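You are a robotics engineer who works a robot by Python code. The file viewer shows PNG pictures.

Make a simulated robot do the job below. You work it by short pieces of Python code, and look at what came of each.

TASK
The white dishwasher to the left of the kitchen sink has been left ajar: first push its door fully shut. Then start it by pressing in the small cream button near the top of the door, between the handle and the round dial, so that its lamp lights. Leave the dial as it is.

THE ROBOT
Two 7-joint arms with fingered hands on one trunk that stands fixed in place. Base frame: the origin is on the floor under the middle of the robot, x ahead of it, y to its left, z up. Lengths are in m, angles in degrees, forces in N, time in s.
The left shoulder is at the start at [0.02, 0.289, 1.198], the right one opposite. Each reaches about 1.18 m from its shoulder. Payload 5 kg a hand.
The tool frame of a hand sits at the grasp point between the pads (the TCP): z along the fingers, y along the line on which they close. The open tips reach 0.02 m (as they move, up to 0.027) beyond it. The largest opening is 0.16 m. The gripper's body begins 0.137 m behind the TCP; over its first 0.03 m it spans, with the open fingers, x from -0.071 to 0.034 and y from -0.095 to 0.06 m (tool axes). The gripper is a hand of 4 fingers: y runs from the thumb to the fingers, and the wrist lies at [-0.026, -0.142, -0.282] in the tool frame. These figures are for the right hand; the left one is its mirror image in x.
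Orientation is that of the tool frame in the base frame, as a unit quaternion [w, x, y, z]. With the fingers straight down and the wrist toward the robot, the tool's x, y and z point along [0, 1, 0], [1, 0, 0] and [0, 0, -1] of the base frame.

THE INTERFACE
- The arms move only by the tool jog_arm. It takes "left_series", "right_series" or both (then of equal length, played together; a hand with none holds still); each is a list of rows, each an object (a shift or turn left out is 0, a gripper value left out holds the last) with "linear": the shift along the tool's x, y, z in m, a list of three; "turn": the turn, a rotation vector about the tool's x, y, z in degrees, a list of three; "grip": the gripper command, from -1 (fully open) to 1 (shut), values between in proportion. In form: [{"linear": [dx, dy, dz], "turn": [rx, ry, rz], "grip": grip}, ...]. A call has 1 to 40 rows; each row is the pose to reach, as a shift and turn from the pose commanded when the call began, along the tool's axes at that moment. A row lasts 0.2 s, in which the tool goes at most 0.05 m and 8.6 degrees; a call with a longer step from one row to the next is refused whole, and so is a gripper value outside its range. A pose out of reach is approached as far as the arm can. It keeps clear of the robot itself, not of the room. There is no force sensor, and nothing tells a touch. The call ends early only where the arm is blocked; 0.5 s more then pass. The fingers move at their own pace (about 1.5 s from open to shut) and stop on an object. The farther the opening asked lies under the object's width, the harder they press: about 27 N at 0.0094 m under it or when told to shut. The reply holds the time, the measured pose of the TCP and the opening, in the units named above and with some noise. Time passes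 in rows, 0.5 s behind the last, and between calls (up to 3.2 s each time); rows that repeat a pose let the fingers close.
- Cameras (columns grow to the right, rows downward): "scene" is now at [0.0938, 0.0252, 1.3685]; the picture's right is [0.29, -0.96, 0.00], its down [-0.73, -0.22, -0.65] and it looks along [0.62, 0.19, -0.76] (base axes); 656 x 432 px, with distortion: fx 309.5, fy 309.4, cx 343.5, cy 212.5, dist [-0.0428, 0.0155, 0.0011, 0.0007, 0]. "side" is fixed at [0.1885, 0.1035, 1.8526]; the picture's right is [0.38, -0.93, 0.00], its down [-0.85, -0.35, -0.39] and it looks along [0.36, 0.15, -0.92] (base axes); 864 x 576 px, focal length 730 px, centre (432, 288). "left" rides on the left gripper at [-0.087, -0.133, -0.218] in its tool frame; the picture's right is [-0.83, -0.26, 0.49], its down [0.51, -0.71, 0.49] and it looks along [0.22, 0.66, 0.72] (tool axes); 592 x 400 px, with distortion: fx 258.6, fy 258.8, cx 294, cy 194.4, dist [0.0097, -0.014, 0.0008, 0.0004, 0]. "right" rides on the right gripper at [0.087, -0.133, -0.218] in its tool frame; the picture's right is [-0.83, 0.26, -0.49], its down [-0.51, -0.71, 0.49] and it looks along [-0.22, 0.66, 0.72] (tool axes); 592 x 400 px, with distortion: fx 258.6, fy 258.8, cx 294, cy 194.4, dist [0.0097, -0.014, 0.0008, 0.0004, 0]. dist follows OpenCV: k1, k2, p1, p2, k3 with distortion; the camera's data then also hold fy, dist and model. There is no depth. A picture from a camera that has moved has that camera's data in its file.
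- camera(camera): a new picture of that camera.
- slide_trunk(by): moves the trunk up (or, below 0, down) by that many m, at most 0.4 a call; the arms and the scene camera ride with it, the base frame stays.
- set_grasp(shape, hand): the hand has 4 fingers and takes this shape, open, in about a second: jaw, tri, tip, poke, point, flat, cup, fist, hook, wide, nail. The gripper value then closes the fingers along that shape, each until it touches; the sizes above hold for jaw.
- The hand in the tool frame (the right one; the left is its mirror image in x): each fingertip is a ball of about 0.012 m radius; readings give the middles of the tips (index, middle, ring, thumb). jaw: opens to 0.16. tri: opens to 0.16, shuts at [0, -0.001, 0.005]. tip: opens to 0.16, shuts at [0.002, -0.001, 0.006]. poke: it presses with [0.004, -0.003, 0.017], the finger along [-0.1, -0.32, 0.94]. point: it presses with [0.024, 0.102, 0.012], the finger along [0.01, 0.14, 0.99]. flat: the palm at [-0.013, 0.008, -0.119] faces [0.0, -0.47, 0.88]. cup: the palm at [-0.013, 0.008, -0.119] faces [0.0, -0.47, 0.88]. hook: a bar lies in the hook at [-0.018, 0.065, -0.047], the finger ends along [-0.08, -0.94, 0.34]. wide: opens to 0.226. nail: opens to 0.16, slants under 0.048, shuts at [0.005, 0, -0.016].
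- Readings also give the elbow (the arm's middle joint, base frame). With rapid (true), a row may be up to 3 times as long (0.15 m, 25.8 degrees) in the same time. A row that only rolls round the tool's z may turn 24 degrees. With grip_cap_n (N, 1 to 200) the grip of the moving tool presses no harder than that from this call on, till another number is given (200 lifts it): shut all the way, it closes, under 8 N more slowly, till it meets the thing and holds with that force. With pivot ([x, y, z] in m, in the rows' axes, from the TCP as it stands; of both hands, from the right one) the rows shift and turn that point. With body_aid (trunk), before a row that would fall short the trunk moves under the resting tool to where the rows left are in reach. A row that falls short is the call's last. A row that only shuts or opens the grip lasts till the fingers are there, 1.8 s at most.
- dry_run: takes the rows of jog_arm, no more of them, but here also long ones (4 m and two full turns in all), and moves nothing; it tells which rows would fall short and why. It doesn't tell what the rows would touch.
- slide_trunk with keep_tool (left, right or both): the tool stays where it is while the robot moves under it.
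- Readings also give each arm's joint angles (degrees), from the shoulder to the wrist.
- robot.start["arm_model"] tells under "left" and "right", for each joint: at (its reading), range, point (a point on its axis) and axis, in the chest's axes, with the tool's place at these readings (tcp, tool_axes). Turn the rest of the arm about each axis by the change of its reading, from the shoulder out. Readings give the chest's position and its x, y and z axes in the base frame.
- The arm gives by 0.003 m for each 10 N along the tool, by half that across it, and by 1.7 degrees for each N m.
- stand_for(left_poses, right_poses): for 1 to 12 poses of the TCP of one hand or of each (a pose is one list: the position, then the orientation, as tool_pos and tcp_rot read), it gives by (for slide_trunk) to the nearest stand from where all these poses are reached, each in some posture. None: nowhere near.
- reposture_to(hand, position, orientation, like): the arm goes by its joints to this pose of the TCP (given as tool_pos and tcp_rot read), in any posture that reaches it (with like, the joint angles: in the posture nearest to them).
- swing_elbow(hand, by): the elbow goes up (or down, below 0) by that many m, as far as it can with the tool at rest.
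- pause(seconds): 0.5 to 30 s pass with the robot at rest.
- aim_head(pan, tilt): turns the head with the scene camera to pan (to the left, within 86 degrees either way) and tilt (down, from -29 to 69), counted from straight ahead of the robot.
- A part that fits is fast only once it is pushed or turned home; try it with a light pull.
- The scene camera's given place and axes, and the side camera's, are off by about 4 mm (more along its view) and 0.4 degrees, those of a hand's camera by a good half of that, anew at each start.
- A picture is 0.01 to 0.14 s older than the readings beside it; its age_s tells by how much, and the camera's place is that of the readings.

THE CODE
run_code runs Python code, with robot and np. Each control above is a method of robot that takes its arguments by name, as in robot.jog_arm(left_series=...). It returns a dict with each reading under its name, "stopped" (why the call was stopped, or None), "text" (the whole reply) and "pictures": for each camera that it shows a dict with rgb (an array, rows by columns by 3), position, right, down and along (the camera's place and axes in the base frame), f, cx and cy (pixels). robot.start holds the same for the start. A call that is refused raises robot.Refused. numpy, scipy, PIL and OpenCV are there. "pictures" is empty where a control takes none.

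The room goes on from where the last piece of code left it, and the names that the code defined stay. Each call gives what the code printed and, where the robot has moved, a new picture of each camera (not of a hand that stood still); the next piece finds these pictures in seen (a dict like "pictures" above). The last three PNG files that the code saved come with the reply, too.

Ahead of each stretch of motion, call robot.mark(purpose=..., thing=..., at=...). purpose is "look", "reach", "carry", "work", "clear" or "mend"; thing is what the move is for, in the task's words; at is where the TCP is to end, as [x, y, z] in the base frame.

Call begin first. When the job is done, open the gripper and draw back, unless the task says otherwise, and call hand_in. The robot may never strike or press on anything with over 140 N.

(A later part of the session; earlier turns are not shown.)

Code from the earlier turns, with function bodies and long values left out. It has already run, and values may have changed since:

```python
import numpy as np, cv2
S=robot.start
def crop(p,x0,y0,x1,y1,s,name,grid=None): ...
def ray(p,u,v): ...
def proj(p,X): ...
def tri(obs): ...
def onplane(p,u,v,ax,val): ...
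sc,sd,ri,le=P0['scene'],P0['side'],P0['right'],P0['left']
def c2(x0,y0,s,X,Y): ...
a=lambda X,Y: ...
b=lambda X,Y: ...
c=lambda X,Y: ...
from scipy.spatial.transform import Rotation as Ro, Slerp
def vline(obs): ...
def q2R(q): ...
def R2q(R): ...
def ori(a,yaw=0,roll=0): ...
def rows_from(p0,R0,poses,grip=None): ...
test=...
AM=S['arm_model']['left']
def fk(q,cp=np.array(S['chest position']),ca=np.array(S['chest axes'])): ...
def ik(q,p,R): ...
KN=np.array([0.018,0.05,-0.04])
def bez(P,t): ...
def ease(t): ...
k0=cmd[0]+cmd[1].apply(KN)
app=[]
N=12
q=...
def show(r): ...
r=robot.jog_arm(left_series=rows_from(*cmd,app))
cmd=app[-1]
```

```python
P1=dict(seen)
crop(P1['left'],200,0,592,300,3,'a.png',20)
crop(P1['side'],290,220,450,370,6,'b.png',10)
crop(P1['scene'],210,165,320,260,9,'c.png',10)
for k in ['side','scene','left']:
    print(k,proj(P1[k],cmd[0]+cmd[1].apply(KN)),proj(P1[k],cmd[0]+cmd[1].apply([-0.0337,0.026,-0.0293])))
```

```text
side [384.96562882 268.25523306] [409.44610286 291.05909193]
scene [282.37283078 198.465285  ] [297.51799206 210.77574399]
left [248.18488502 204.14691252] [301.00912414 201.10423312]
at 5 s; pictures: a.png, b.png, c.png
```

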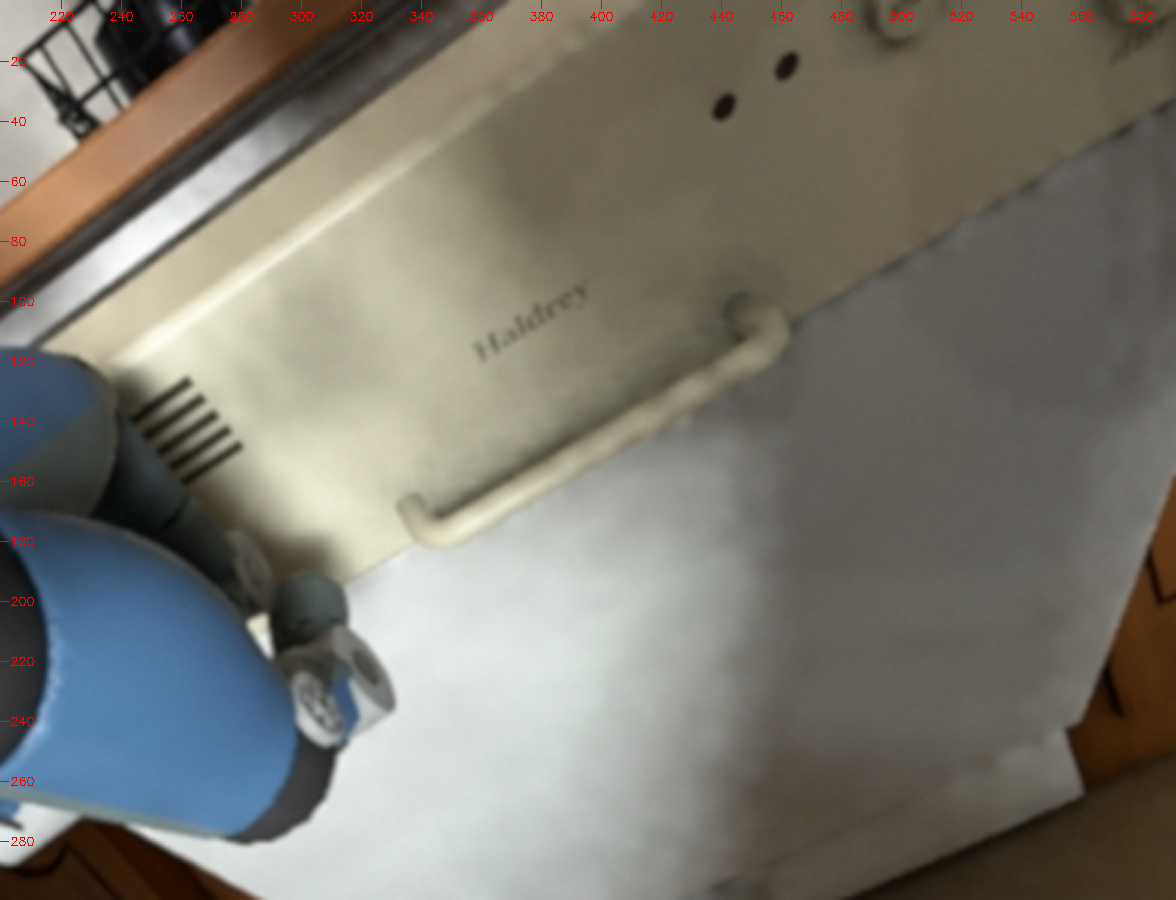

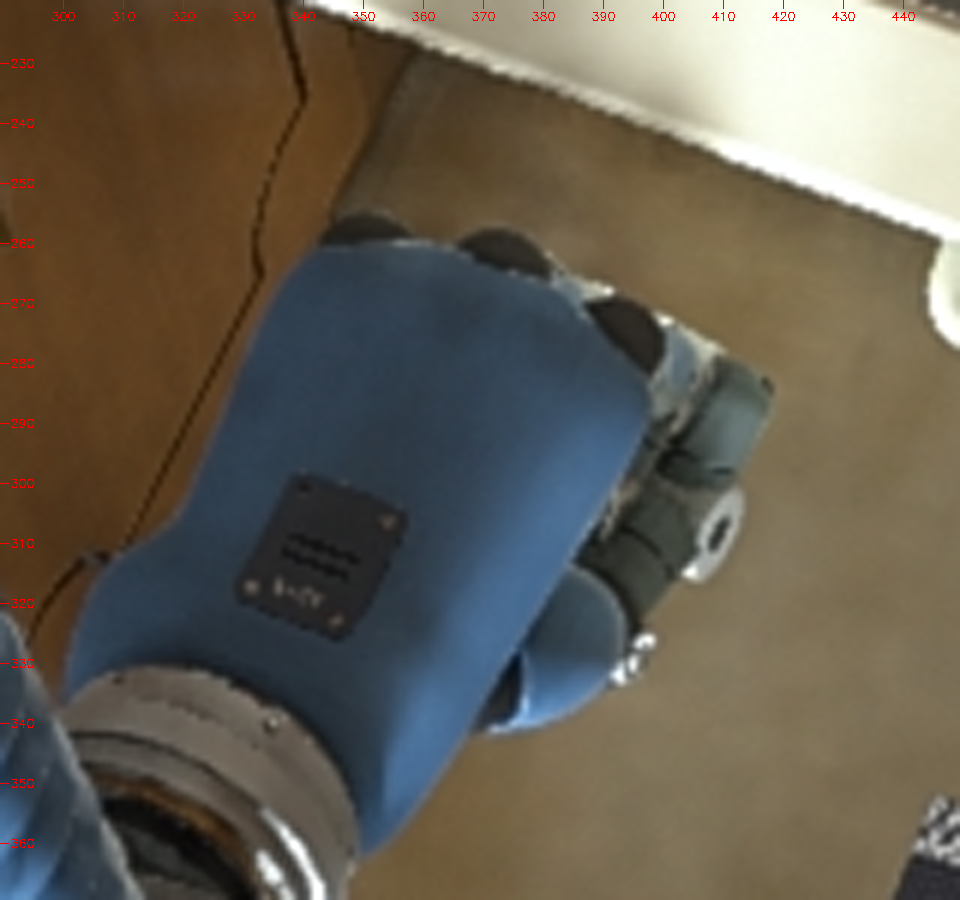

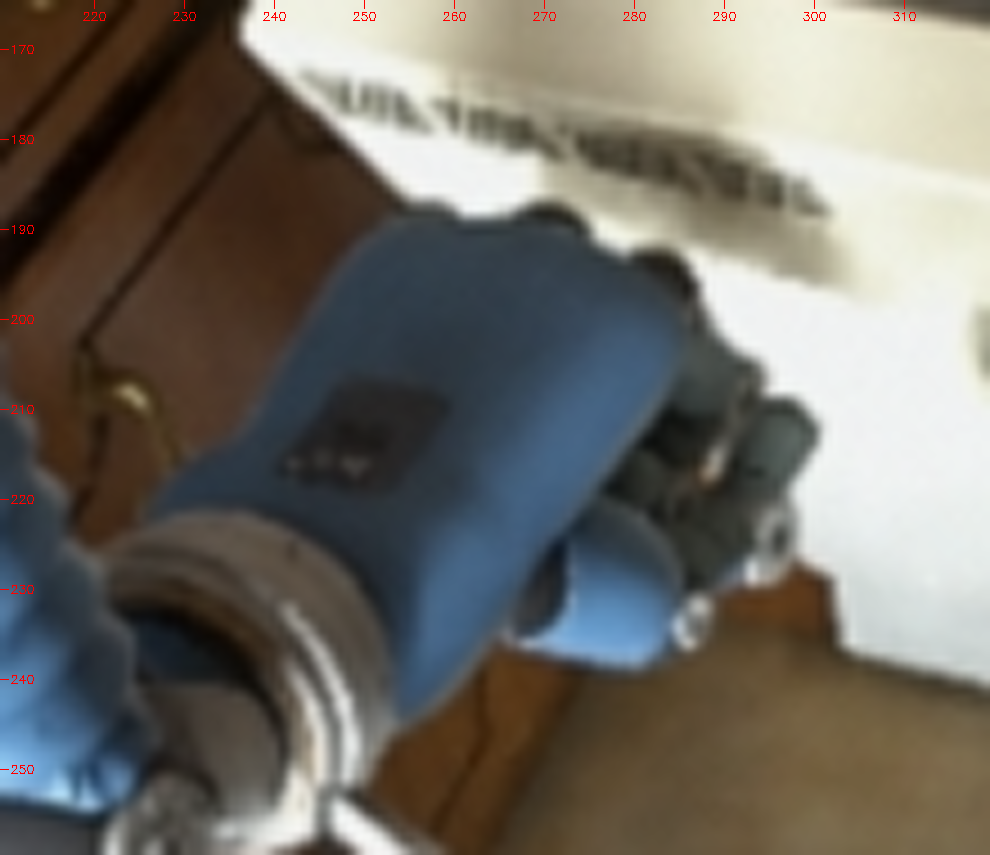

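```python
l1,s1,d1=P1['left'],P1['scene'],P1['side']
aL=lambda X,Y:c2(200,0,3,X,Y); bS=lambda X,Y:c2(290,220,6,X,Y); cS=lambda X,Y:c2(210,165,9,X,Y)
pm=np.array(r['left_tool_pos']);Rm=q2R(r['left_tcp_rot'])
for nm,o in {'thumb':[(l1,*aL(308,608)),(s1,*cS(783,430)),(d1,*bS(738,392))],
 'idx PIP side':[(l1,*aL(250,568)),(s1,*cS(742,405)),(d1,*bS(700,375))],
 'idx MCP':[(s1,*cS(662,283)),(d1,*bS(622,340))],
 'mid MCP':[(s1,*cS(550,237)),(d1,*bS(500,275))]}.items():
    X,e=tri(o);print(nm,np.round(X,4),np.round(Rm.inv().apply(X-pm),4),e)
for nm,o in {'lamp1':[(l1,*aL(724,106)),(sc,363.6,201.5)],'lamp2':[(l1,*aL(787,66)),(sc,370.4,203)],
 'button':[(l1,*aL(903,15)),(sd,556.5,303.5)],
 'handle foot L':[(l1,*aL(411,503)),(sc,319.6,200)],
 'handle foot R':[(l1,*aL(745,310)),(sc,364,209.3)],
 'handle L':[(l1,*aL(437,535)),(sd,*b(446,370)),(le,454,214)],
 'handle R':[(l1,*aL(775,345)),(sd,*b(655,447)),(le,528,178)],
 'kick R bot':[(l1,*aL(1084,793)),(sc,414.8,264.5)],
 'kick R top':[(l1,*aL(1066,729)),(sc,417,257.5)],
 }.items():
    X,e=tri(o);print(nm,np.round(X,4),e)
print(onplane(l1,*aL(1082,723),1,-0.094))
```

```text
thumb [0.6337 0.326  0.6764] [-0.0312  0.0291 -0.0171] [array([0.4, 2.4]), array([ 1.6, -2.3]), array([-2.3,  2.8])]
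idx PIP side [0.6233 0.3325 0.7012] [-0.0248  0.0324 -0.0438] [array([0.2, 3.4]), array([ 1.8, -3. ]), array([-2.2,  3.9])]
idx MCP [0.6103 0.3479 0.7549] [-0.0098  0.0478 -0.097 ] [array([ 1.3, -0.3]), array([-2.1,  0.5])]
mid MCP [0.6126 0.385  0.762 ] [ 0.0273  0.0534 -0.1022] [array([ 1.3, -0.3]), array([-2.2,  0.6])]
lamp1 [0.6675 0.1378 0.7377] [array([0.2, 0. ]), array([-0. , -0.1])]
lamp2 [0.6674 0.1183 0.7375] [array([0. , 0.1]), array([ 0., -0.])]
button [0.6773 0.0796 0.7308] [array([-1.7,  0.6]), array([0.4, 0.7])]
handle foot L [0.6936 0.2798 0.673 ] [array([-0.3,  0.1]), array([0.1, 0. ])]
handle foot R [0.6994 0.1408 0.6686] [array([-0.2,  0. ]), array([0., 0.])]
handle L [0.6864 0.2757 0.6595] [array([ 0.6, -1.4]), array([-0.4,  3.1]), array([-3.1, -1.4])]
handle R [0.686  0.1428 0.6574] [array([-1.6, -0.7]), array([-0.1,  4.2]), array([-3.5, -2.1])]
kick R bot [ 0.9764 -0.0859  0.0243] [array([1.3, 0.9]), array([-0. , -0.7])]
kick R top [ 0.9633 -0.082   0.113 ] [array([2.8, 1.6]), array([-0.2, -1.3])]
[ 0.96992866 -0.094       0.11270995]
at 5 s; pictures: none, as the robot has not moved
```

```python
KN=np.array([0.018,0.04,-0.047]);H=np.array([0.98,0.125])
def Kof(th,L=0.652,d=0.0335):
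    t=np.radians(th);v=H+L*np.array([-np.sin(t),np.cos(t)])+d*np.array([-np.cos(t),-np.sin(t)])
    return np.array([v[0],0.375,v[1]])
k0=cmd[0]+cmd[1].apply(KN);k1=Kof(24.5);print(k0,k1)
push=[]
for f,aa in [(0.3,58),(0.62,56),(0.88,54.5)]:
    R=ori(aa);push.append((k0+(k1-k0)*f-R.apply(KN),R))
ths=[24.0,22.7,20.8,18.4,15.8,13.2,10.6,8.2,6.1,4.4,3.1,2.3,1.9]
for i,th in enumerate(ths):
    R=ori(54-4*(24-th)/22.1);push.append((Kof(th)-R.apply(KN),R))
q=r['left_joint angles']
for p,R in push:
    q=ik(q,p,R);print(np.round(p,3),np.round(p+R.apply(KN),3),np.round(q),np.round(fk(q)[2][3],2))
rows=rows_from(*cmd,push)
t=robot.dry_run(left_series=rows)['text'];print(t)
if t.startswith('every'):
    robot.mark(purpose='work',thing='dishwasher door',at=[float(v) for v in push[-1][0]])
    r=robot.jog_arm(left_series=rows);show(r);cmd=push[-1];print(cmd[0],np.round(R2q(cmd[1]),3))
```

```text
[0.62783975 0.375      0.70606218] [0.6791363  0.375      0.70440252]
[0.634 0.357 0.645] [0.643 0.375 0.706] [ 96.  26.   7. 114. -20.  82. -16.] [0.42 0.48 1.21]
[0.653 0.357 0.644] [0.66  0.375 0.705] [ 95.  26.   8. 111. -20.  83. -16.] [0.42 0.48 1.2 ]
[0.668 0.357 0.643] [0.673 0.375 0.705] [ 94.  26.   8. 109. -21.  83. -15.] [0.43 0.48 1.19]
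[0.679 0.357 0.645] [0.684 0.375 0.707] [ 94.  26.   9. 107. -20.  82. -15.] [0.43 0.48 1.19]
[0.693 0.357 0.652] [0.697 0.375 0.714] [ 95.  25.   9. 106. -20.  80. -15.] [0.43 0.48 1.2 ]
[0.713 0.357 0.661] [0.717 0.375 0.723] [ 96.  25.   9. 105. -19.  78. -15.] [0.43 0.47 1.21]
[0.739 0.357 0.671] [0.742 0.375 0.733] [ 97.  25.  10. 103. -19.  75. -14.] [0.43 0.47 1.22]
[0.767 0.357 0.682] [0.77  0.375 0.743] [ 98.  24.  10. 100. -18.  72. -14.] [0.43 0.46 1.22]
[0.796 0.357 0.69 ] [0.799 0.375 0.752] [ 98.  23.  11.  97. -18.  69. -13.] [0.43 0.46 1.23]
[0.825 0.357 0.698] [0.827 0.375 0.76 ] [ 98.  22.  11.  93. -17.  66. -13.] [0.44 0.45 1.23]
[0.852 0.357 0.704] [0.854 0.375 0.766] [ 98.  22.  12.  89. -17.  63. -12.] [0.44 0.45 1.22]
[0.876 0.357 0.708] [0.877 0.375 0.77 ] [ 97.  21.  12.  85. -16.  60. -11.] [0.44 0.44 1.22]
[0.896 0.357 0.711] [0.897 0.375 0.773] [ 97.  20.  13.  82. -16.  58. -11.] [0.44 0.44 1.21]
[0.911 0.357 0.713] [0.911 0.375 0.774] [ 96.  20.  13.  79. -16.  56. -10.] [0.44 0.43 1.21]
[0.92  0.357 0.713] [0.92  0.375 0.775] [ 96.  19.  13.  77. -16.  55. -10.] [0.45 0.43 1.21]
[0.924 0.357 0.714] [0.925 0.375 0.776] [ 95.  19.  14.  76. -16.  55. -10.] [0.45 0.43 1.2 ]
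every row is in reach
left fingertips at the last pose, as now bent (base frame): [[0.86, 0.346, 0.779], [0.858, 0.373, 0.777], [0.849, 0.401, 0.78], [0.926, 0.322, 0.754]]
stopped None
time_s 8.6
left_tool_pos [0.9259, 0.3554, 0.7149]
left_tcp_rot [0.241, 0.665, 0.664, 0.242]
left_fingertips [[-0.0097, -0.0076, -0.0904], [0.0166, -0.0115, -0.0895], [0.0449, -0.0158, -0.0974], [-0.0342, 0.026, -0.0305]]
left_joint angles [96.4, 19.0, 13.0, 78.4, -15.7, 56.0, -10.2]
left_elbow [0.4459, 0.4258, 1.2105]
chest position [0.0086, 0.0013, 1.1993]
right_tool_pos [0.6863, -0.1274, 0.9526]
[0.92447048 0.357      0.71381525] [0.242 0.664 0.664 0.242]
at 9 s; pictures: scene, left, side
```

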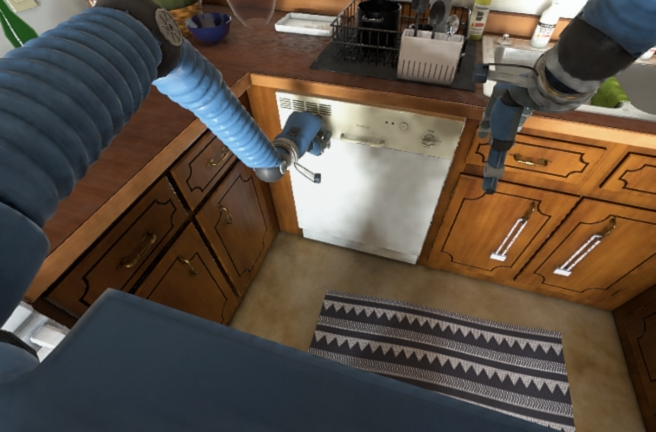

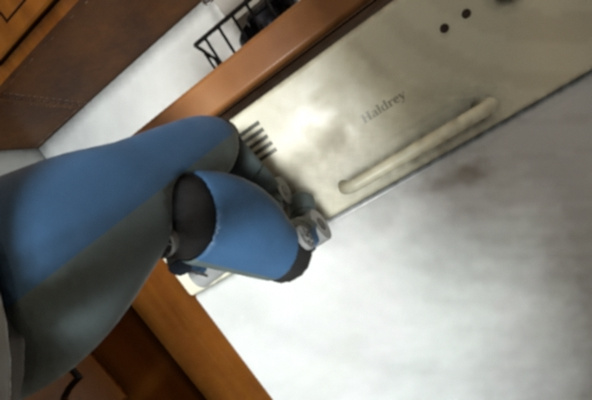

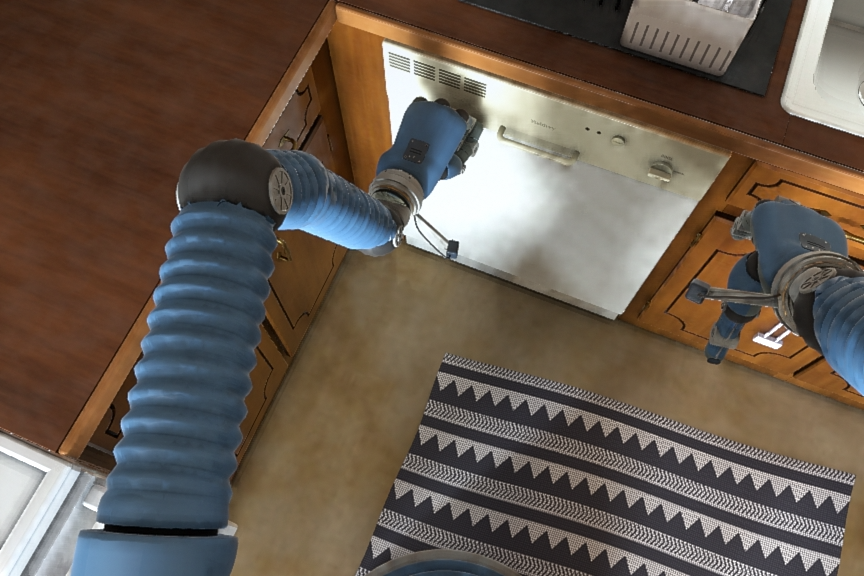

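```python
P2=dict(seen)
P2['right']=robot.camera(camera='right')['pictures']['right']
crop(P2['left'],220,0,592,260,3,'a.png',20)
crop(P2['side'],480,80,780,340,4,'b.png',20)
crop(P2['right'],40,0,340,280,4,'c.png',20)
```

```text
at 9 s; pictures: a.png, b.png, c.png
```

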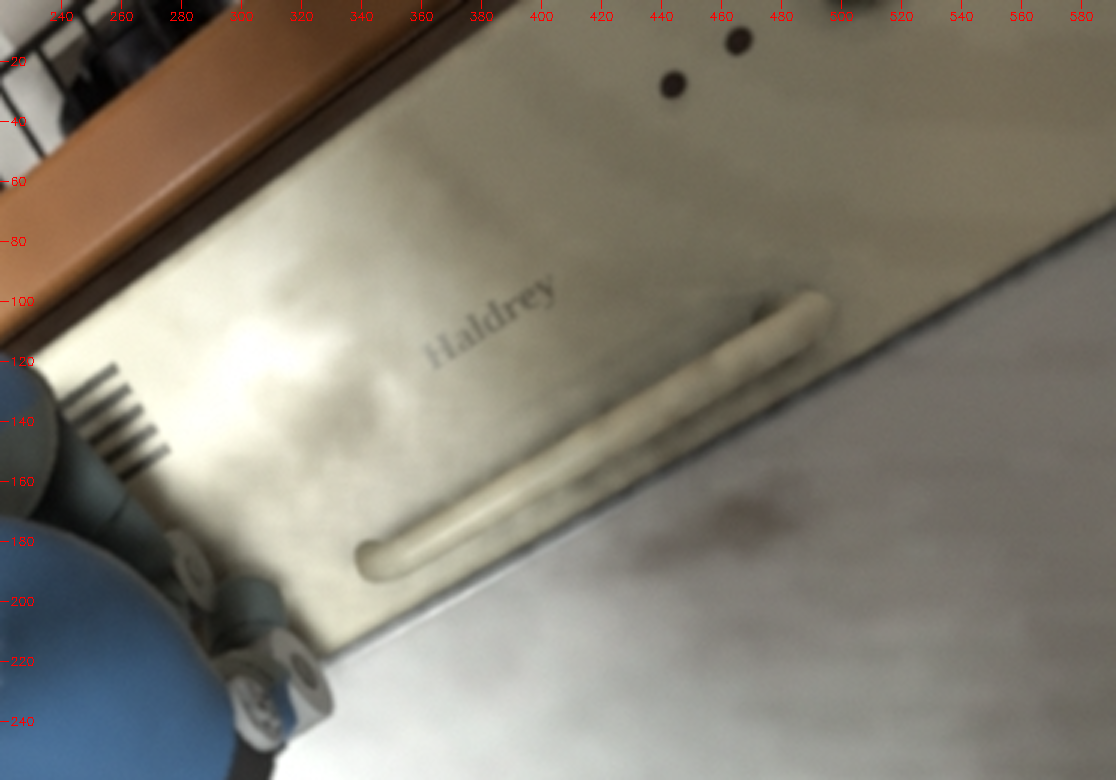

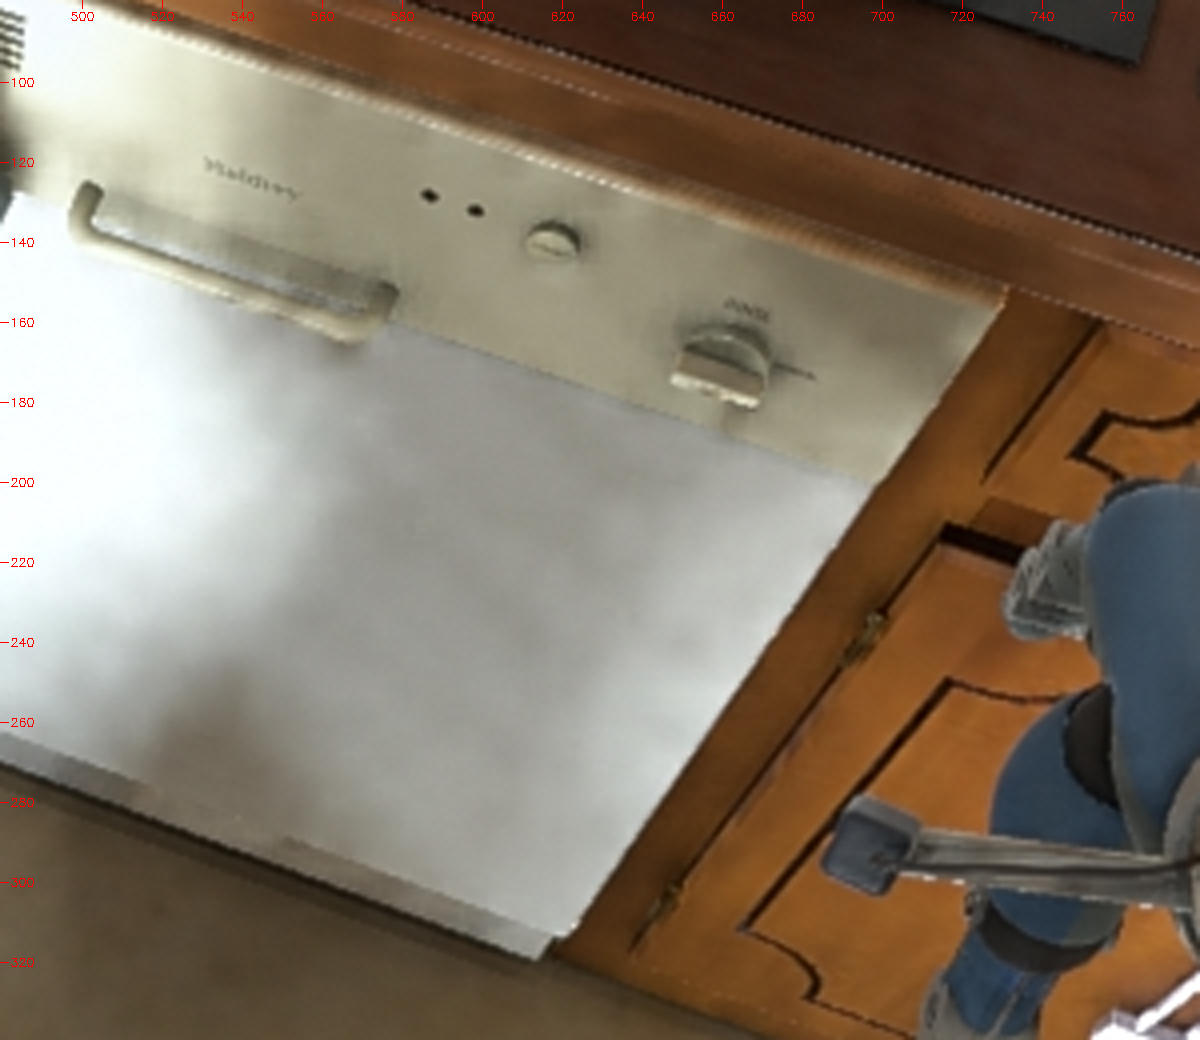

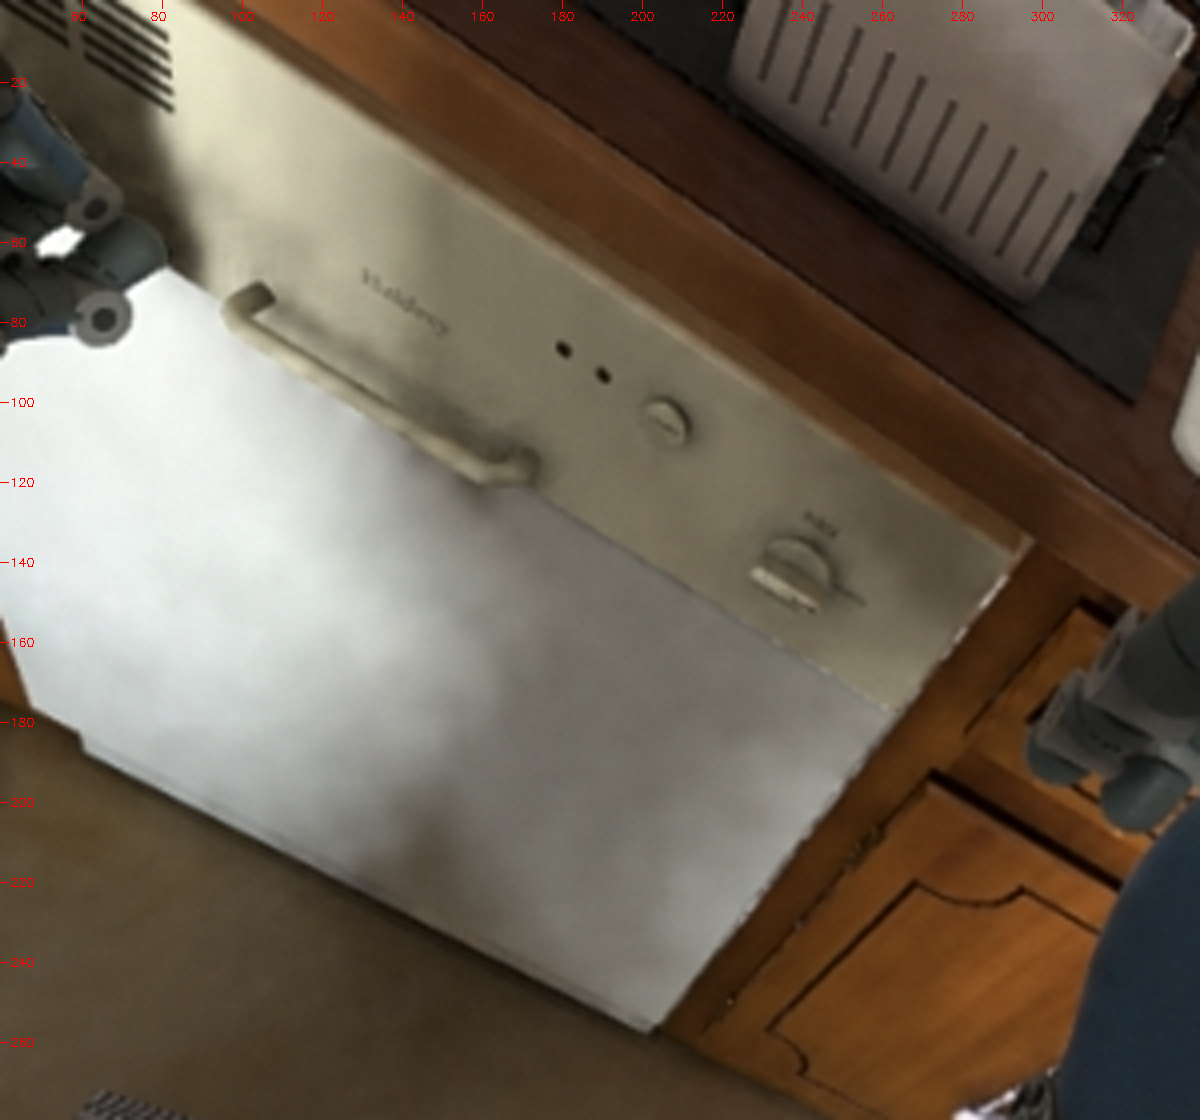

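```python
l2,s2,d2,r2=P2['left'],P2['scene'],P2['side'],P2['right']
aL=lambda X,Y:c2(220,0,3,X,Y); bS=lambda X,Y:c2(480,80,4,X,Y); cR=lambda X,Y:c2(40,0,4,X,Y)
F={'lamp1':[(l2,*aL(673,85)),(r2,*cR(563,349)),(d2,*bS(430,195))],
'lamp2':[(l2,*aL(739,41)),(r2,*cR(603,375)),(d2,*bS(476,210))],
'vent lowR':[(l2,*aL(169,449)),(r2,*cR(173,110))],
'vent topR':[(l2,*aL(118,367)),(r2,*cR(167,41))],
'H':[(l2,*aL(436,353)),(r2,*cR(368,279)),(d2,*bS(210,164))],
'button':[(r2,*cR(662,428)),(d2,*bS(550,249))],
'top R':[(r2,*cR(1016,556)),(d2,*bS(1002,305))],
'panel R':[(r2,*cR(896,712)),(d2,*bS(878,485))],
'bot R':[(r2,*cR(655,1028)),(d2,*bS(570,935))],
'thumb':[(l2,*aL(248,610)),(r2,*cR(133,252))],
'PIP':[(l2,*aL(191,570)),(r2,*cR(96,207))],
}
for nm,o in F.items():
    X,e=tri(o);print(nm,np.round(X,4),e, np.round(tri(o[:2])[0],4))
pm=np.array(r['left_tool_pos']);Rm=q2R(r['left_tcp_rot'])
print('thumb by reading',pm+Rm.apply(r['left_fingertips'][3]))
crop(r2,0,0,130,110,8,'a.png',10)
crop(d2,370,20,510,190,7,'b.png',10)
crop(s2,260,70,480,280,5,'c.png',20)
```

```text
lamp1 [0.9607 0.1336 0.8173] [array([-1.8,  1.4]), array([ 0.4, -1.1]), array([0.4, 1.9])] [0.958  0.1329 0.817 ]
lamp2 [0.9605 0.1132 0.8174] [array([-2.1,  1.6]), array([ 0.4, -1.2]), array([0.5, 2. ])] [0.9578 0.1125 0.8171]
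vent lowR [0.9616 0.321  0.8092] [array([1.6, 0.1]), array([-0.9, -0.9])] [0.9616 0.321  0.8092]
vent topR [0.9593 0.3197 0.8419] [array([2.1, 0.1]), array([-1.2, -1.2])] [0.9593 0.3197 0.8419]
H [0.9631 0.2289 0.787 ] [array([-0.3,  1.2]), array([ 0.3, -1.5]), array([0.4, 1.5])] [0.9597 0.2278 0.7872]
button [0.9671 0.0811 0.8017] [array([ 0.8, -0.2]), array([-0.8,  0.5])] [0.9671 0.0811 0.8017]
top R [ 0.9794 -0.0969  0.8455] [array([-0.3, -0.1]), array([0.4, 0.1])] [ 0.9794 -0.0969  0.8455]
panel R [ 0.9863 -0.0973  0.6883] [array([0., 0.]), array([-0.,  0.])] [ 0.9863 -0.0973  0.6883]
bot R [ 0.9015 -0.0792  0.2869] [array([-0.5, -1.6]), array([1.1, 2.2])] [ 0.9015 -0.0792  0.2869]
thumb [0.9318 0.3217 0.7494] [array([2.3, 0.3]), array([-1.1, -1.2])] [0.9318 0.3217 0.7494]
PIP [0.923  0.3285 0.7717] [array([2.2, 0.2]), array([-1.1, -1. ])] [0.923  0.3285 0.7717]
thumb by reading [0.92622132 0.32112714 0.75491447]
at 9 s; pictures: a.png, b.png, c.png
```

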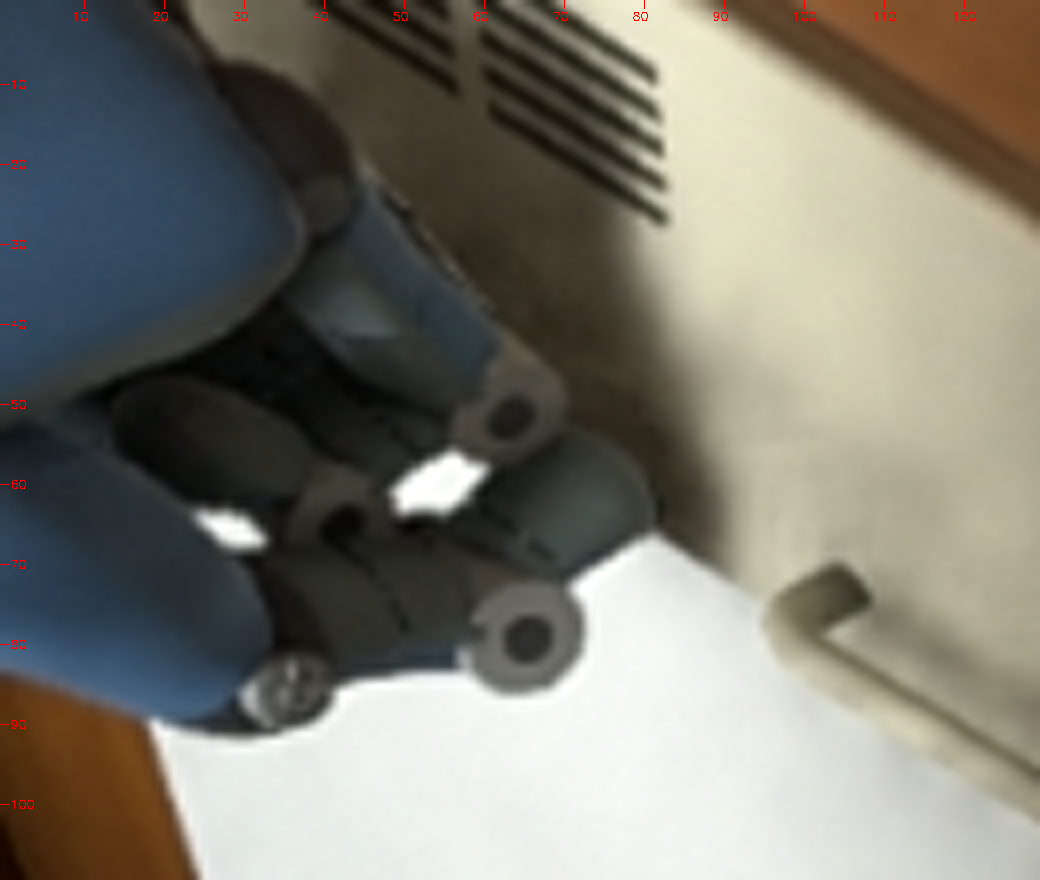

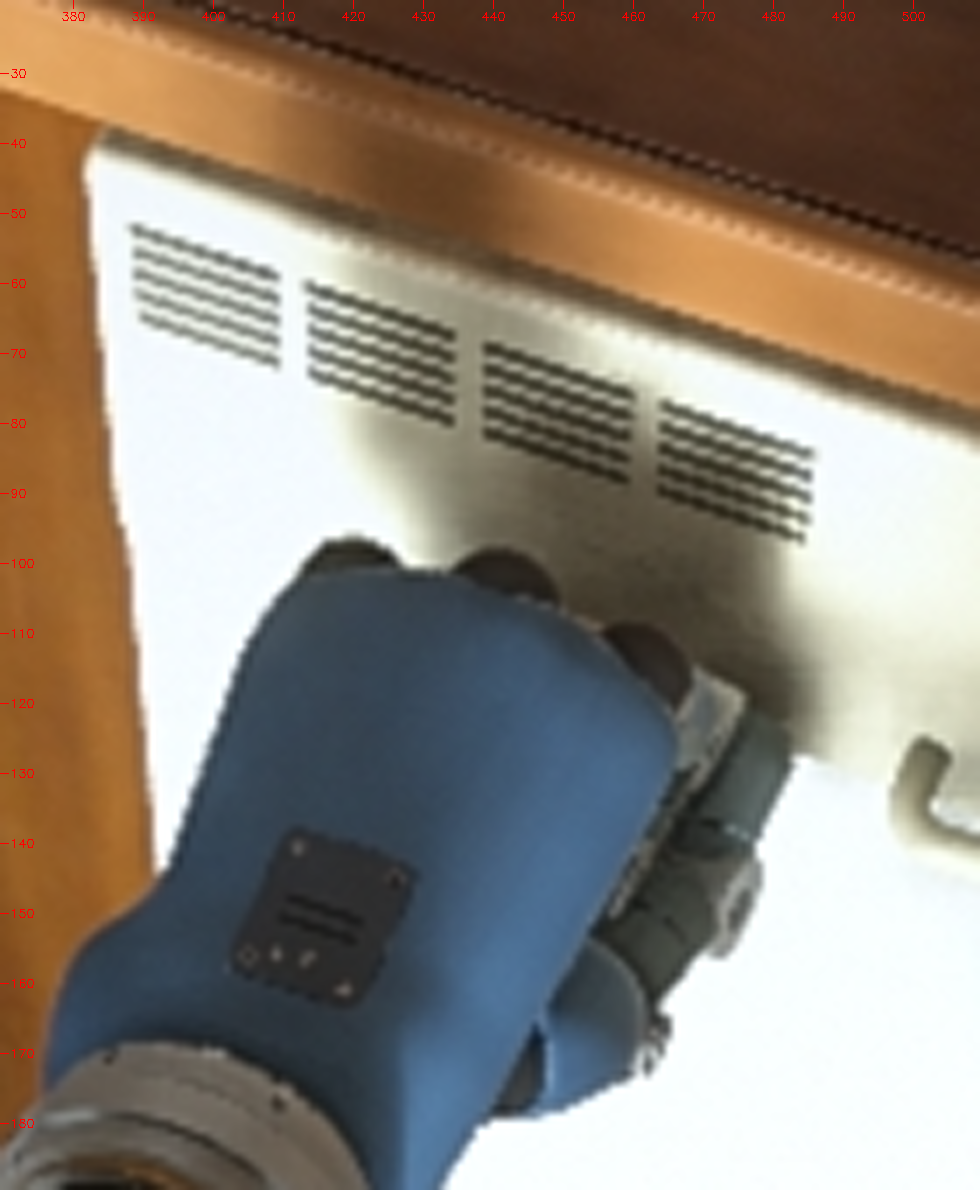

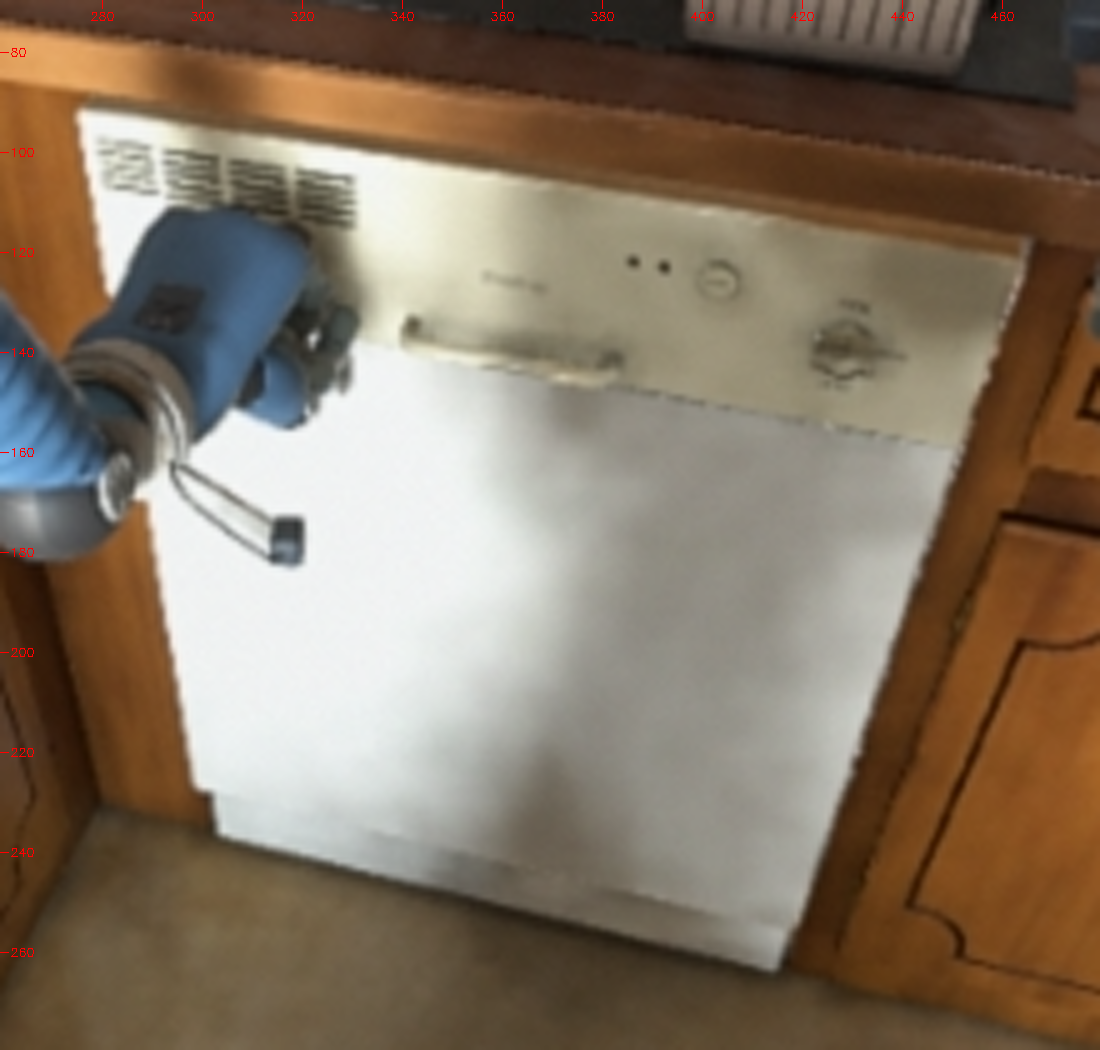

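```python
def edge(p,v,u0,w=4):
    g=p['rgb'][v].astype(float)[:,2]
    u0=int(round(u0));seg=g[u0-w:u0+w+1];lo=seg[:2].mean();hi=seg[-2:].mean()
    m=(lo+hi)/2
    for i in range(len(seg)-1):
        if (seg[i]-m)*(seg[i+1]-m)<=0: return u0-w+i+(m-seg[i])/(seg[i+1]-seg[i])
for nm,p,yy,zs in [('right L',r2,0.514,np.arange(0.14,0.62,0.06)),('scene L',s2,0.514,[0.82,0.78,0.74,0.45,0.35,0.25,0.15]),('side L',d2,0.514,[0.83,0.78,0.72,0.66,0.6])]:
    for z in zs:
        u,v=proj(p,[0.962,yy,z]);v=int(round(v));e=edge(p,v,u,7)
        if e: print(nm,round(z,2),round(u,1),round(e,1),v,np.round(onplane(p,e,v,1,yy),4))
for (u,v) in [(197,294),(270,398)]:
    print('left cam L',onplane(l2,u,v,1,0.514))
crop(l2,150,240,320,400,6,'a.png',10)
```

```text
right L 0.14 46.0 46.8 175 [0.9647 0.514  0.1379]
right L 0.2 42.4 43.5 165 [0.9657 0.514  0.1978]
right L 0.26 38.4 39.5 154 [0.9658 0.514  0.2585]
right L 0.32 34.0 35.4 142 [0.9663 0.514  0.3177]
right L 0.38 29.1 31.0 129 [0.9667 0.514  0.3754]
right L 0.44 23.7 25.9 114 [0.9671 0.514  0.4349]
right L 0.5 17.8 20.3 97 [0.9676 0.514  0.4948]
right L 0.56 11.2 9.4 77 [0.9581 0.514  0.5623]
scene L 0.82 278.5 276.1 101 [0.946 0.514 0.828]
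scene L 0.78 280.2 278.2 111 [0.9486 0.514  0.7888]
scene L 0.74 281.9 278.4 121 [0.9373 0.514  0.756 ]
scene L 0.45 292.0 290.3 180 [0.9477 0.514  0.4622]
scene L 0.35 294.8 293.1 196 [0.9469 0.514  0.3647]
scene L 0.25 297.3 295.5 210 [0.9458 0.514  0.2706]
scene L 0.15 299.5 297.7 223 [0.9445 0.514  0.1743]
side L 0.83 381.6 382.8 57 [0.9666 0.514  0.8246]
side L 0.78 383.3 384.4 76 [0.9662 0.514  0.7739]
side L 0.72 385.3 387.4 96 [0.9707 0.514  0.7106]
side L 0.66 387.1 389.3 116 [0.9715 0.514  0.6465]
side L 0.6 388.7 390.9 133 [0.9716 0.514  0.5883]
left cam L [0.96580327 0.514      0.71209431]
left cam L [0.95798455 0.514      0.53739757]
at 9 s; pictures: a.png
```

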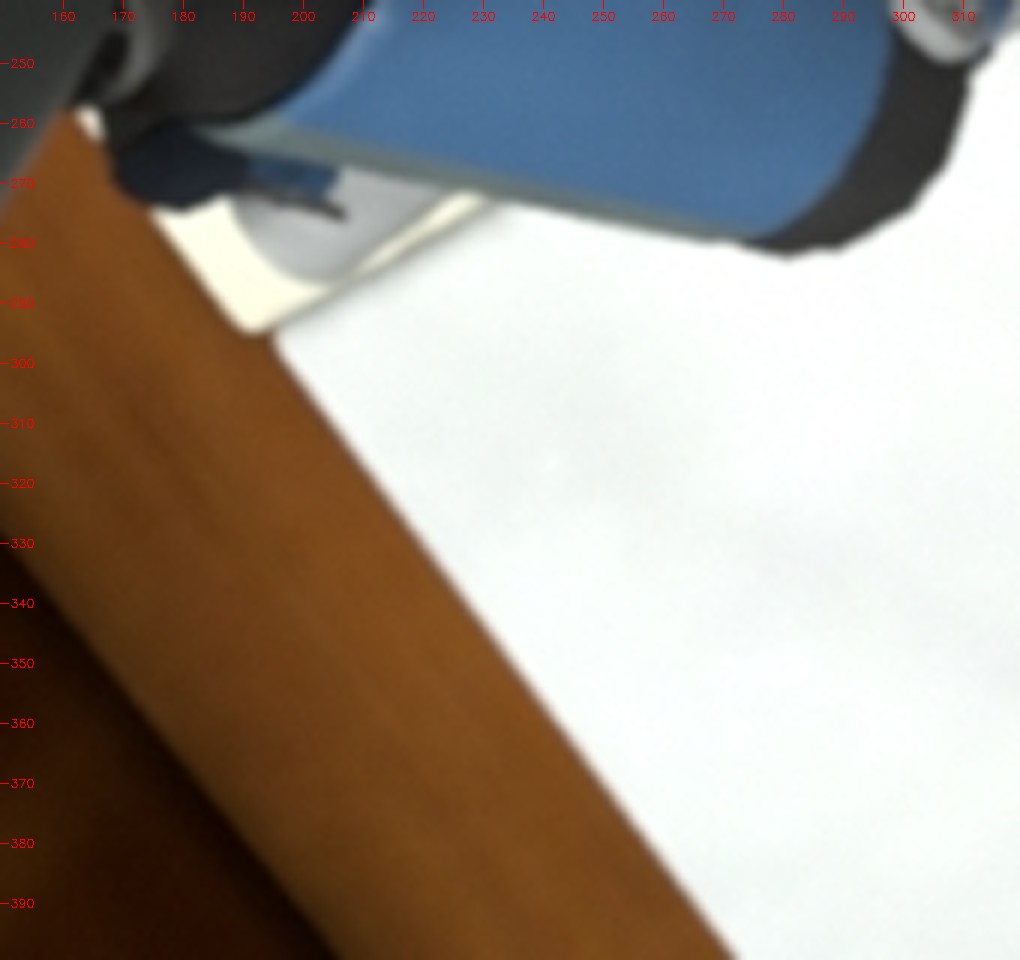

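```python
home=[(cmd[0]+np.array([dx,0,0]),cmd[1]) for dx in [0.008,0.016,0.022,0.026]]
robot.mark(purpose='work',thing='dishwasher door',at=[float(v) for v in home[-1][0]])
r=robot.jog_arm(left_series=rows_from(*cmd,home));show(r);cmd=home[-1];print(cmd[0],np.round(R2q(cmd[1]),3))
r3=robot.camera(camera='right')['pictures']['right']
def blob(p,u,v,w=4):
    u=int(round(u));v=int(round(v));g=p['rgb'][v-w:v+w+1,u-w:u+w+1].astype(float).mean(2)
    m=np.clip(np.median(g)-g-8,0,None);Y,X=np.mgrid[-w:w+1,-w:w+1]
    return np.array([u+(m*X).sum()/m.sum(),v+(m*Y).sum()/m.sum()])
for p in (r2,r3): print(blob(p,180,87),blob(p,190,93),p['position'])
d3=robot.camera(camera='side')['pictures']['side']
for p in (d2,d3): print(blob(p,587,128),blob(p,598,132))
crop(r3,0,0,130,110,8,'a.png',10)
```

```text
stopped None
time_s 10.0
left_tool_pos [0.94, 0.3545, 0.7135]
left_tcp_rot [0.252, 0.669, 0.654, 0.247]
left_fingertips [[-0.0097, -0.0076, -0.0904], [0.0166, -0.0115, -0.0895], [0.0449, -0.0158, -0.0974], [-0.0329, 0.0258, -0.0313]]
left_joint angles [93.6, 19.2, 14.6, 73.5, -18.8, 54.6, -8.9]
left_elbow [0.4467, 0.4301, 1.1938]
chest position [0.0072, 0.0016, 1.2041]
right_tool_pos [0.6859, -0.1267, 0.9532]
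[0.95047048 0.357      0.71381525] [0.242 0.664 0.664 0.242]
[180.47983688  86.94109651] [190.3503876   93.38139535] [ 0.5542 -0.0399  1.1725]
[180.82619647  86.82821159] [190.65053191  93.28723404] [ 0.5546 -0.0392  1.1724]
[586.9675425  128.48106646] [598.44285129 132.22244982]
[586.96594551 128.44270833] [598.44681725 132.21724846]
at 10 s; pictures: scene, left, side, a.png
```

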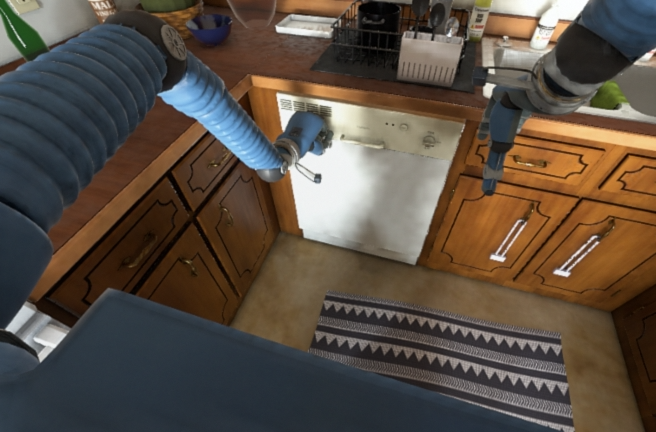

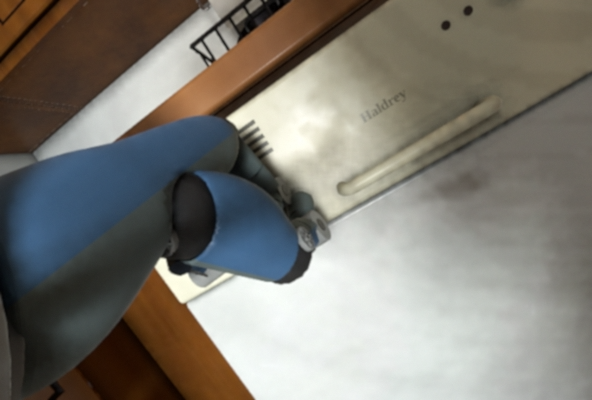

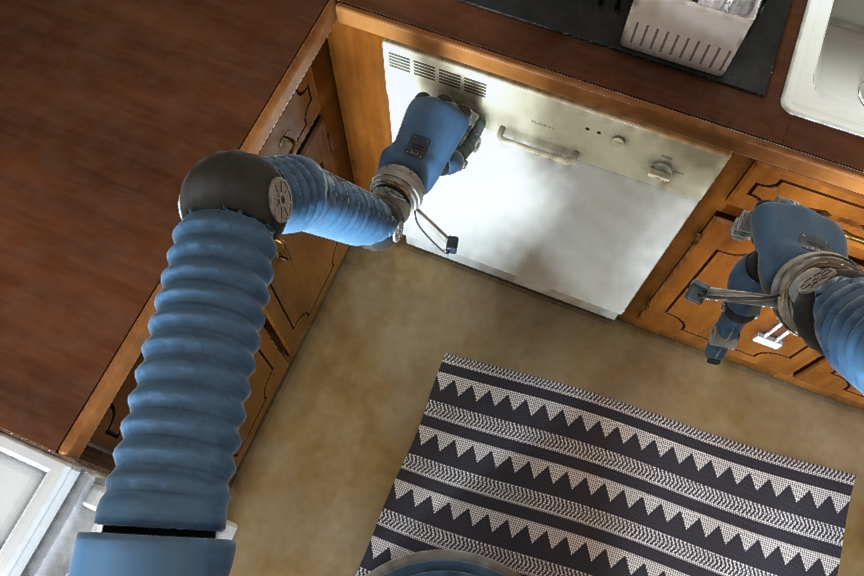

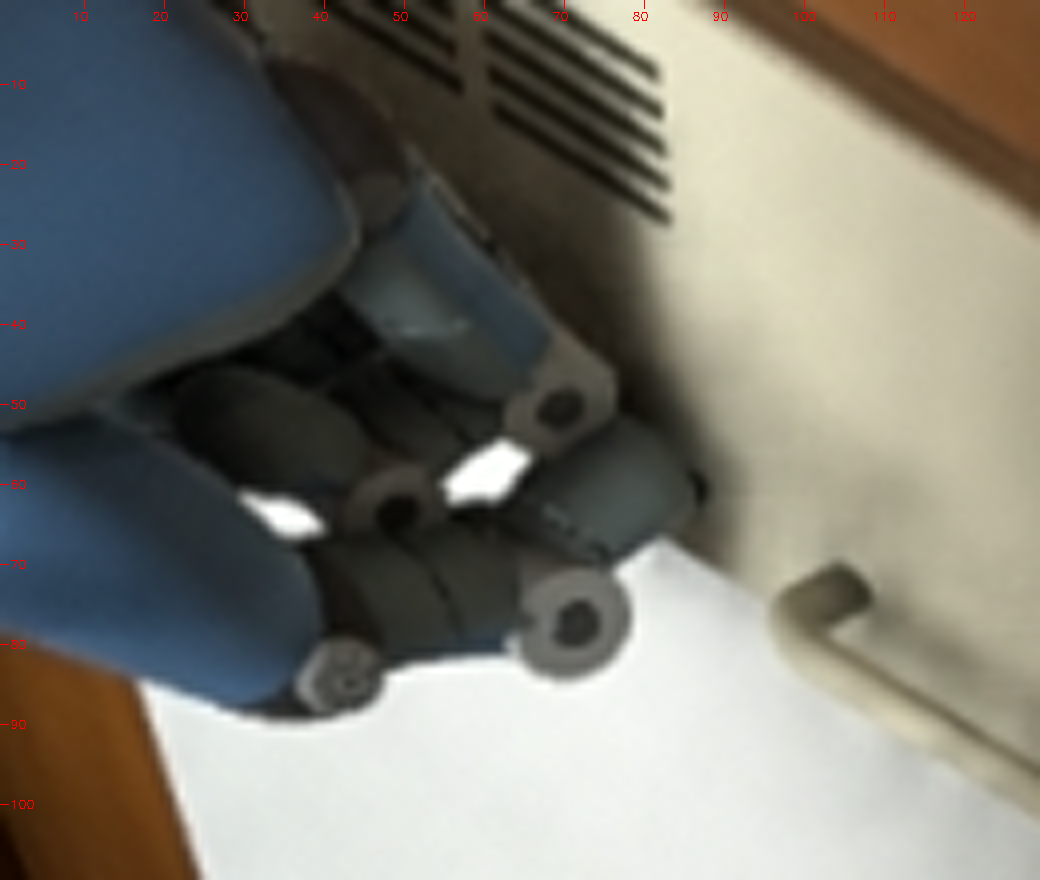

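```python
for nm,p,uv,lam in [('right',r2,cR(662,428),cR(603,375)),('side',d2,bS(550,249),bS(476,210)),('scene',s2,c2(260,70,5,716,283),c2(260,70,5,664,267))]:
    print(nm,np.round(onplane(p,*uv,0,0.950)-onplane(p,*lam,0,0.958)+[0.958,0.1125,0.817],4))
BT=np.array([0.950,0.0775,0.812])
TIP=np.array([-0.024,0.101,0.0])
Rb=ori(30,-8)
pre=BT+[-0.012-0.06,0,0]-Rb.apply(TIP);print(pre)
mv=[];N=11
sl=Slerp([0,1],Ro.concatenate([cmd[1],Rb]))
for i in range(1,N+1):
    t=ease(i/N);mv.append((bez([cmd[0],[0.83,0.375,0.714],[0.815,0.27,0.72],pre],t),sl(t)))
q=r['left_joint angles']
for p,R in mv:
    q=ik(q,p,R);print(np.round(p,3),'thumb',np.round(p+R.apply([-0.034,0.026,-0.03]),3),np.round(q),np.round(fk(q)[2][3],2))
rows=rows_from(*cmd,mv)
t=robot.dry_run(left_series=rows)['text'];print(t)
if t.startswith('every'):
    robot.mark(purpose='reach',thing='cream button',at=[float(v) for v in pre])
    r=robot.jog_arm(left_series=rows);show(r);cmd=mv[-1];print(cmd[0],np.round(R2q(cmd[1]),3))
    if r['stopped'] is None and np.linalg.norm(np.array(r['left_tool_pos'])-pre)<0.008:
        r=robot.set_grasp(shape='point',hand='left');show(r)
```

```text
right [0.95   0.0774 0.8161]
side [0.95   0.0782 0.8184]
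scene [0.95   0.0779 0.817 ]
[0.83133162 0.10829468 0.72453143]
[0.935 0.359 0.714] thumb [0.935 0.325 0.754] [ 94.  19.  15.  74. -18.  54.  -9.] [0.44 0.43 1.2 ]
[0.913 0.358 0.714] thumb [0.911 0.325 0.754] [ 94.  21.  14.  78. -19.  59. -10.] [0.44 0.44 1.2 ]
[0.888 0.353 0.715] thumb [0.885 0.319 0.754] [ 95.  21.  14.  82. -21.  64. -10.] [0.44 0.44 1.2 ]
[0.865 0.339 0.716] thumb [0.86  0.306 0.755] [ 94.  22.  14.  86. -22.  70. -11.] [0.44 0.45 1.2 ]
[0.847 0.315 0.717] thumb [0.839 0.282 0.756] [ 93.  21.  14.  88. -22.  75. -12.] [0.44 0.44 1.19]
[0.834 0.283 0.718] thumb [0.824 0.249 0.758] [ 92.  19.  16.  90. -22.  80. -14.] [0.45 0.43 1.18]
[0.828 0.243 0.72 ] thumb [0.816 0.21  0.759] [ 90.  17.  18.  90. -22.  84. -16.] [0.45 0.41 1.17]
[0.826 0.201 0.722] thumb [0.812 0.169 0.76 ] [ 88.  14.  19.  89. -21.  87. -18.] [0.45 0.38 1.15]
[0.827 0.162 0.723] thumb [0.811 0.13  0.761] [ 87.  11.  21.  87. -20.  88. -19.] [0.46 0.36 1.14]
[0.829 0.13  0.724] thumb [0.813 0.098 0.762] [ 85.   9.  22.  85. -19.  89. -21.] [0.46 0.34 1.13]
[0.831 0.108 0.725] thumb [0.814 0.076 0.762] [ 84.   7.  23.  83. -19.  90. -21.] [0.46 0.33 1.12]
every row is in reach
left fingertips at the last pose, as now bent (base frame): [[0.748, 0.109, 0.764], [0.751, 0.136, 0.761], [0.745, 0.165, 0.76], [0.813, 0.077, 0.764]]
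stopped None
time_s 13.2
left_tool_pos [0.8299, 0.1076, 0.7266]
left_tcp_rot [0.378, 0.653, 0.568, 0.328]
left_fingertips [[-0.0097, -0.0076, -0.0904], [0.0166, -0.0115, -0.0895], [0.0449, -0.0158, -0.0974], [-0.034, 0.0257, -0.0305]]
left_joint angles [85.3, 6.5, 22.7, 85.3, -17.9, 91.3, -21.4]
left_elbow [0.4633, 0.3256, 1.1259]
chest position [0.0088, 0.0004, 1.1981]
right_tool_pos [0.6862, -0.1278, 0.9526]
[0.83133162 0.10829468 0.72453143] [0.377 0.654 0.568 0.328]
stopped None
time_s 14.8
left_tool_pos [0.8295, 0.1092, 0.7258]
left_tcp_rot [0.376, 0.652, 0.57, 0.329]
left_fingertips [[-0.0236, 0.1002, -0.0001], [0.0165, -0.0121, -0.0865], [0.0434, -0.0171, -0.0898], [-0.0302, 0.05, -0.0415]]
left_joint angles [85.4, 6.6, 22.8, 85.6, -17.8, 91.2, -21.5]
left_elbow [0.4614, 0.3263, 1.1259]
chest position [0.0088, 0.0004, 1.1981]
right_tool_pos [0.6861, -0.1275, 0.9526]
at 15 s; pictures: scene, left, side
```

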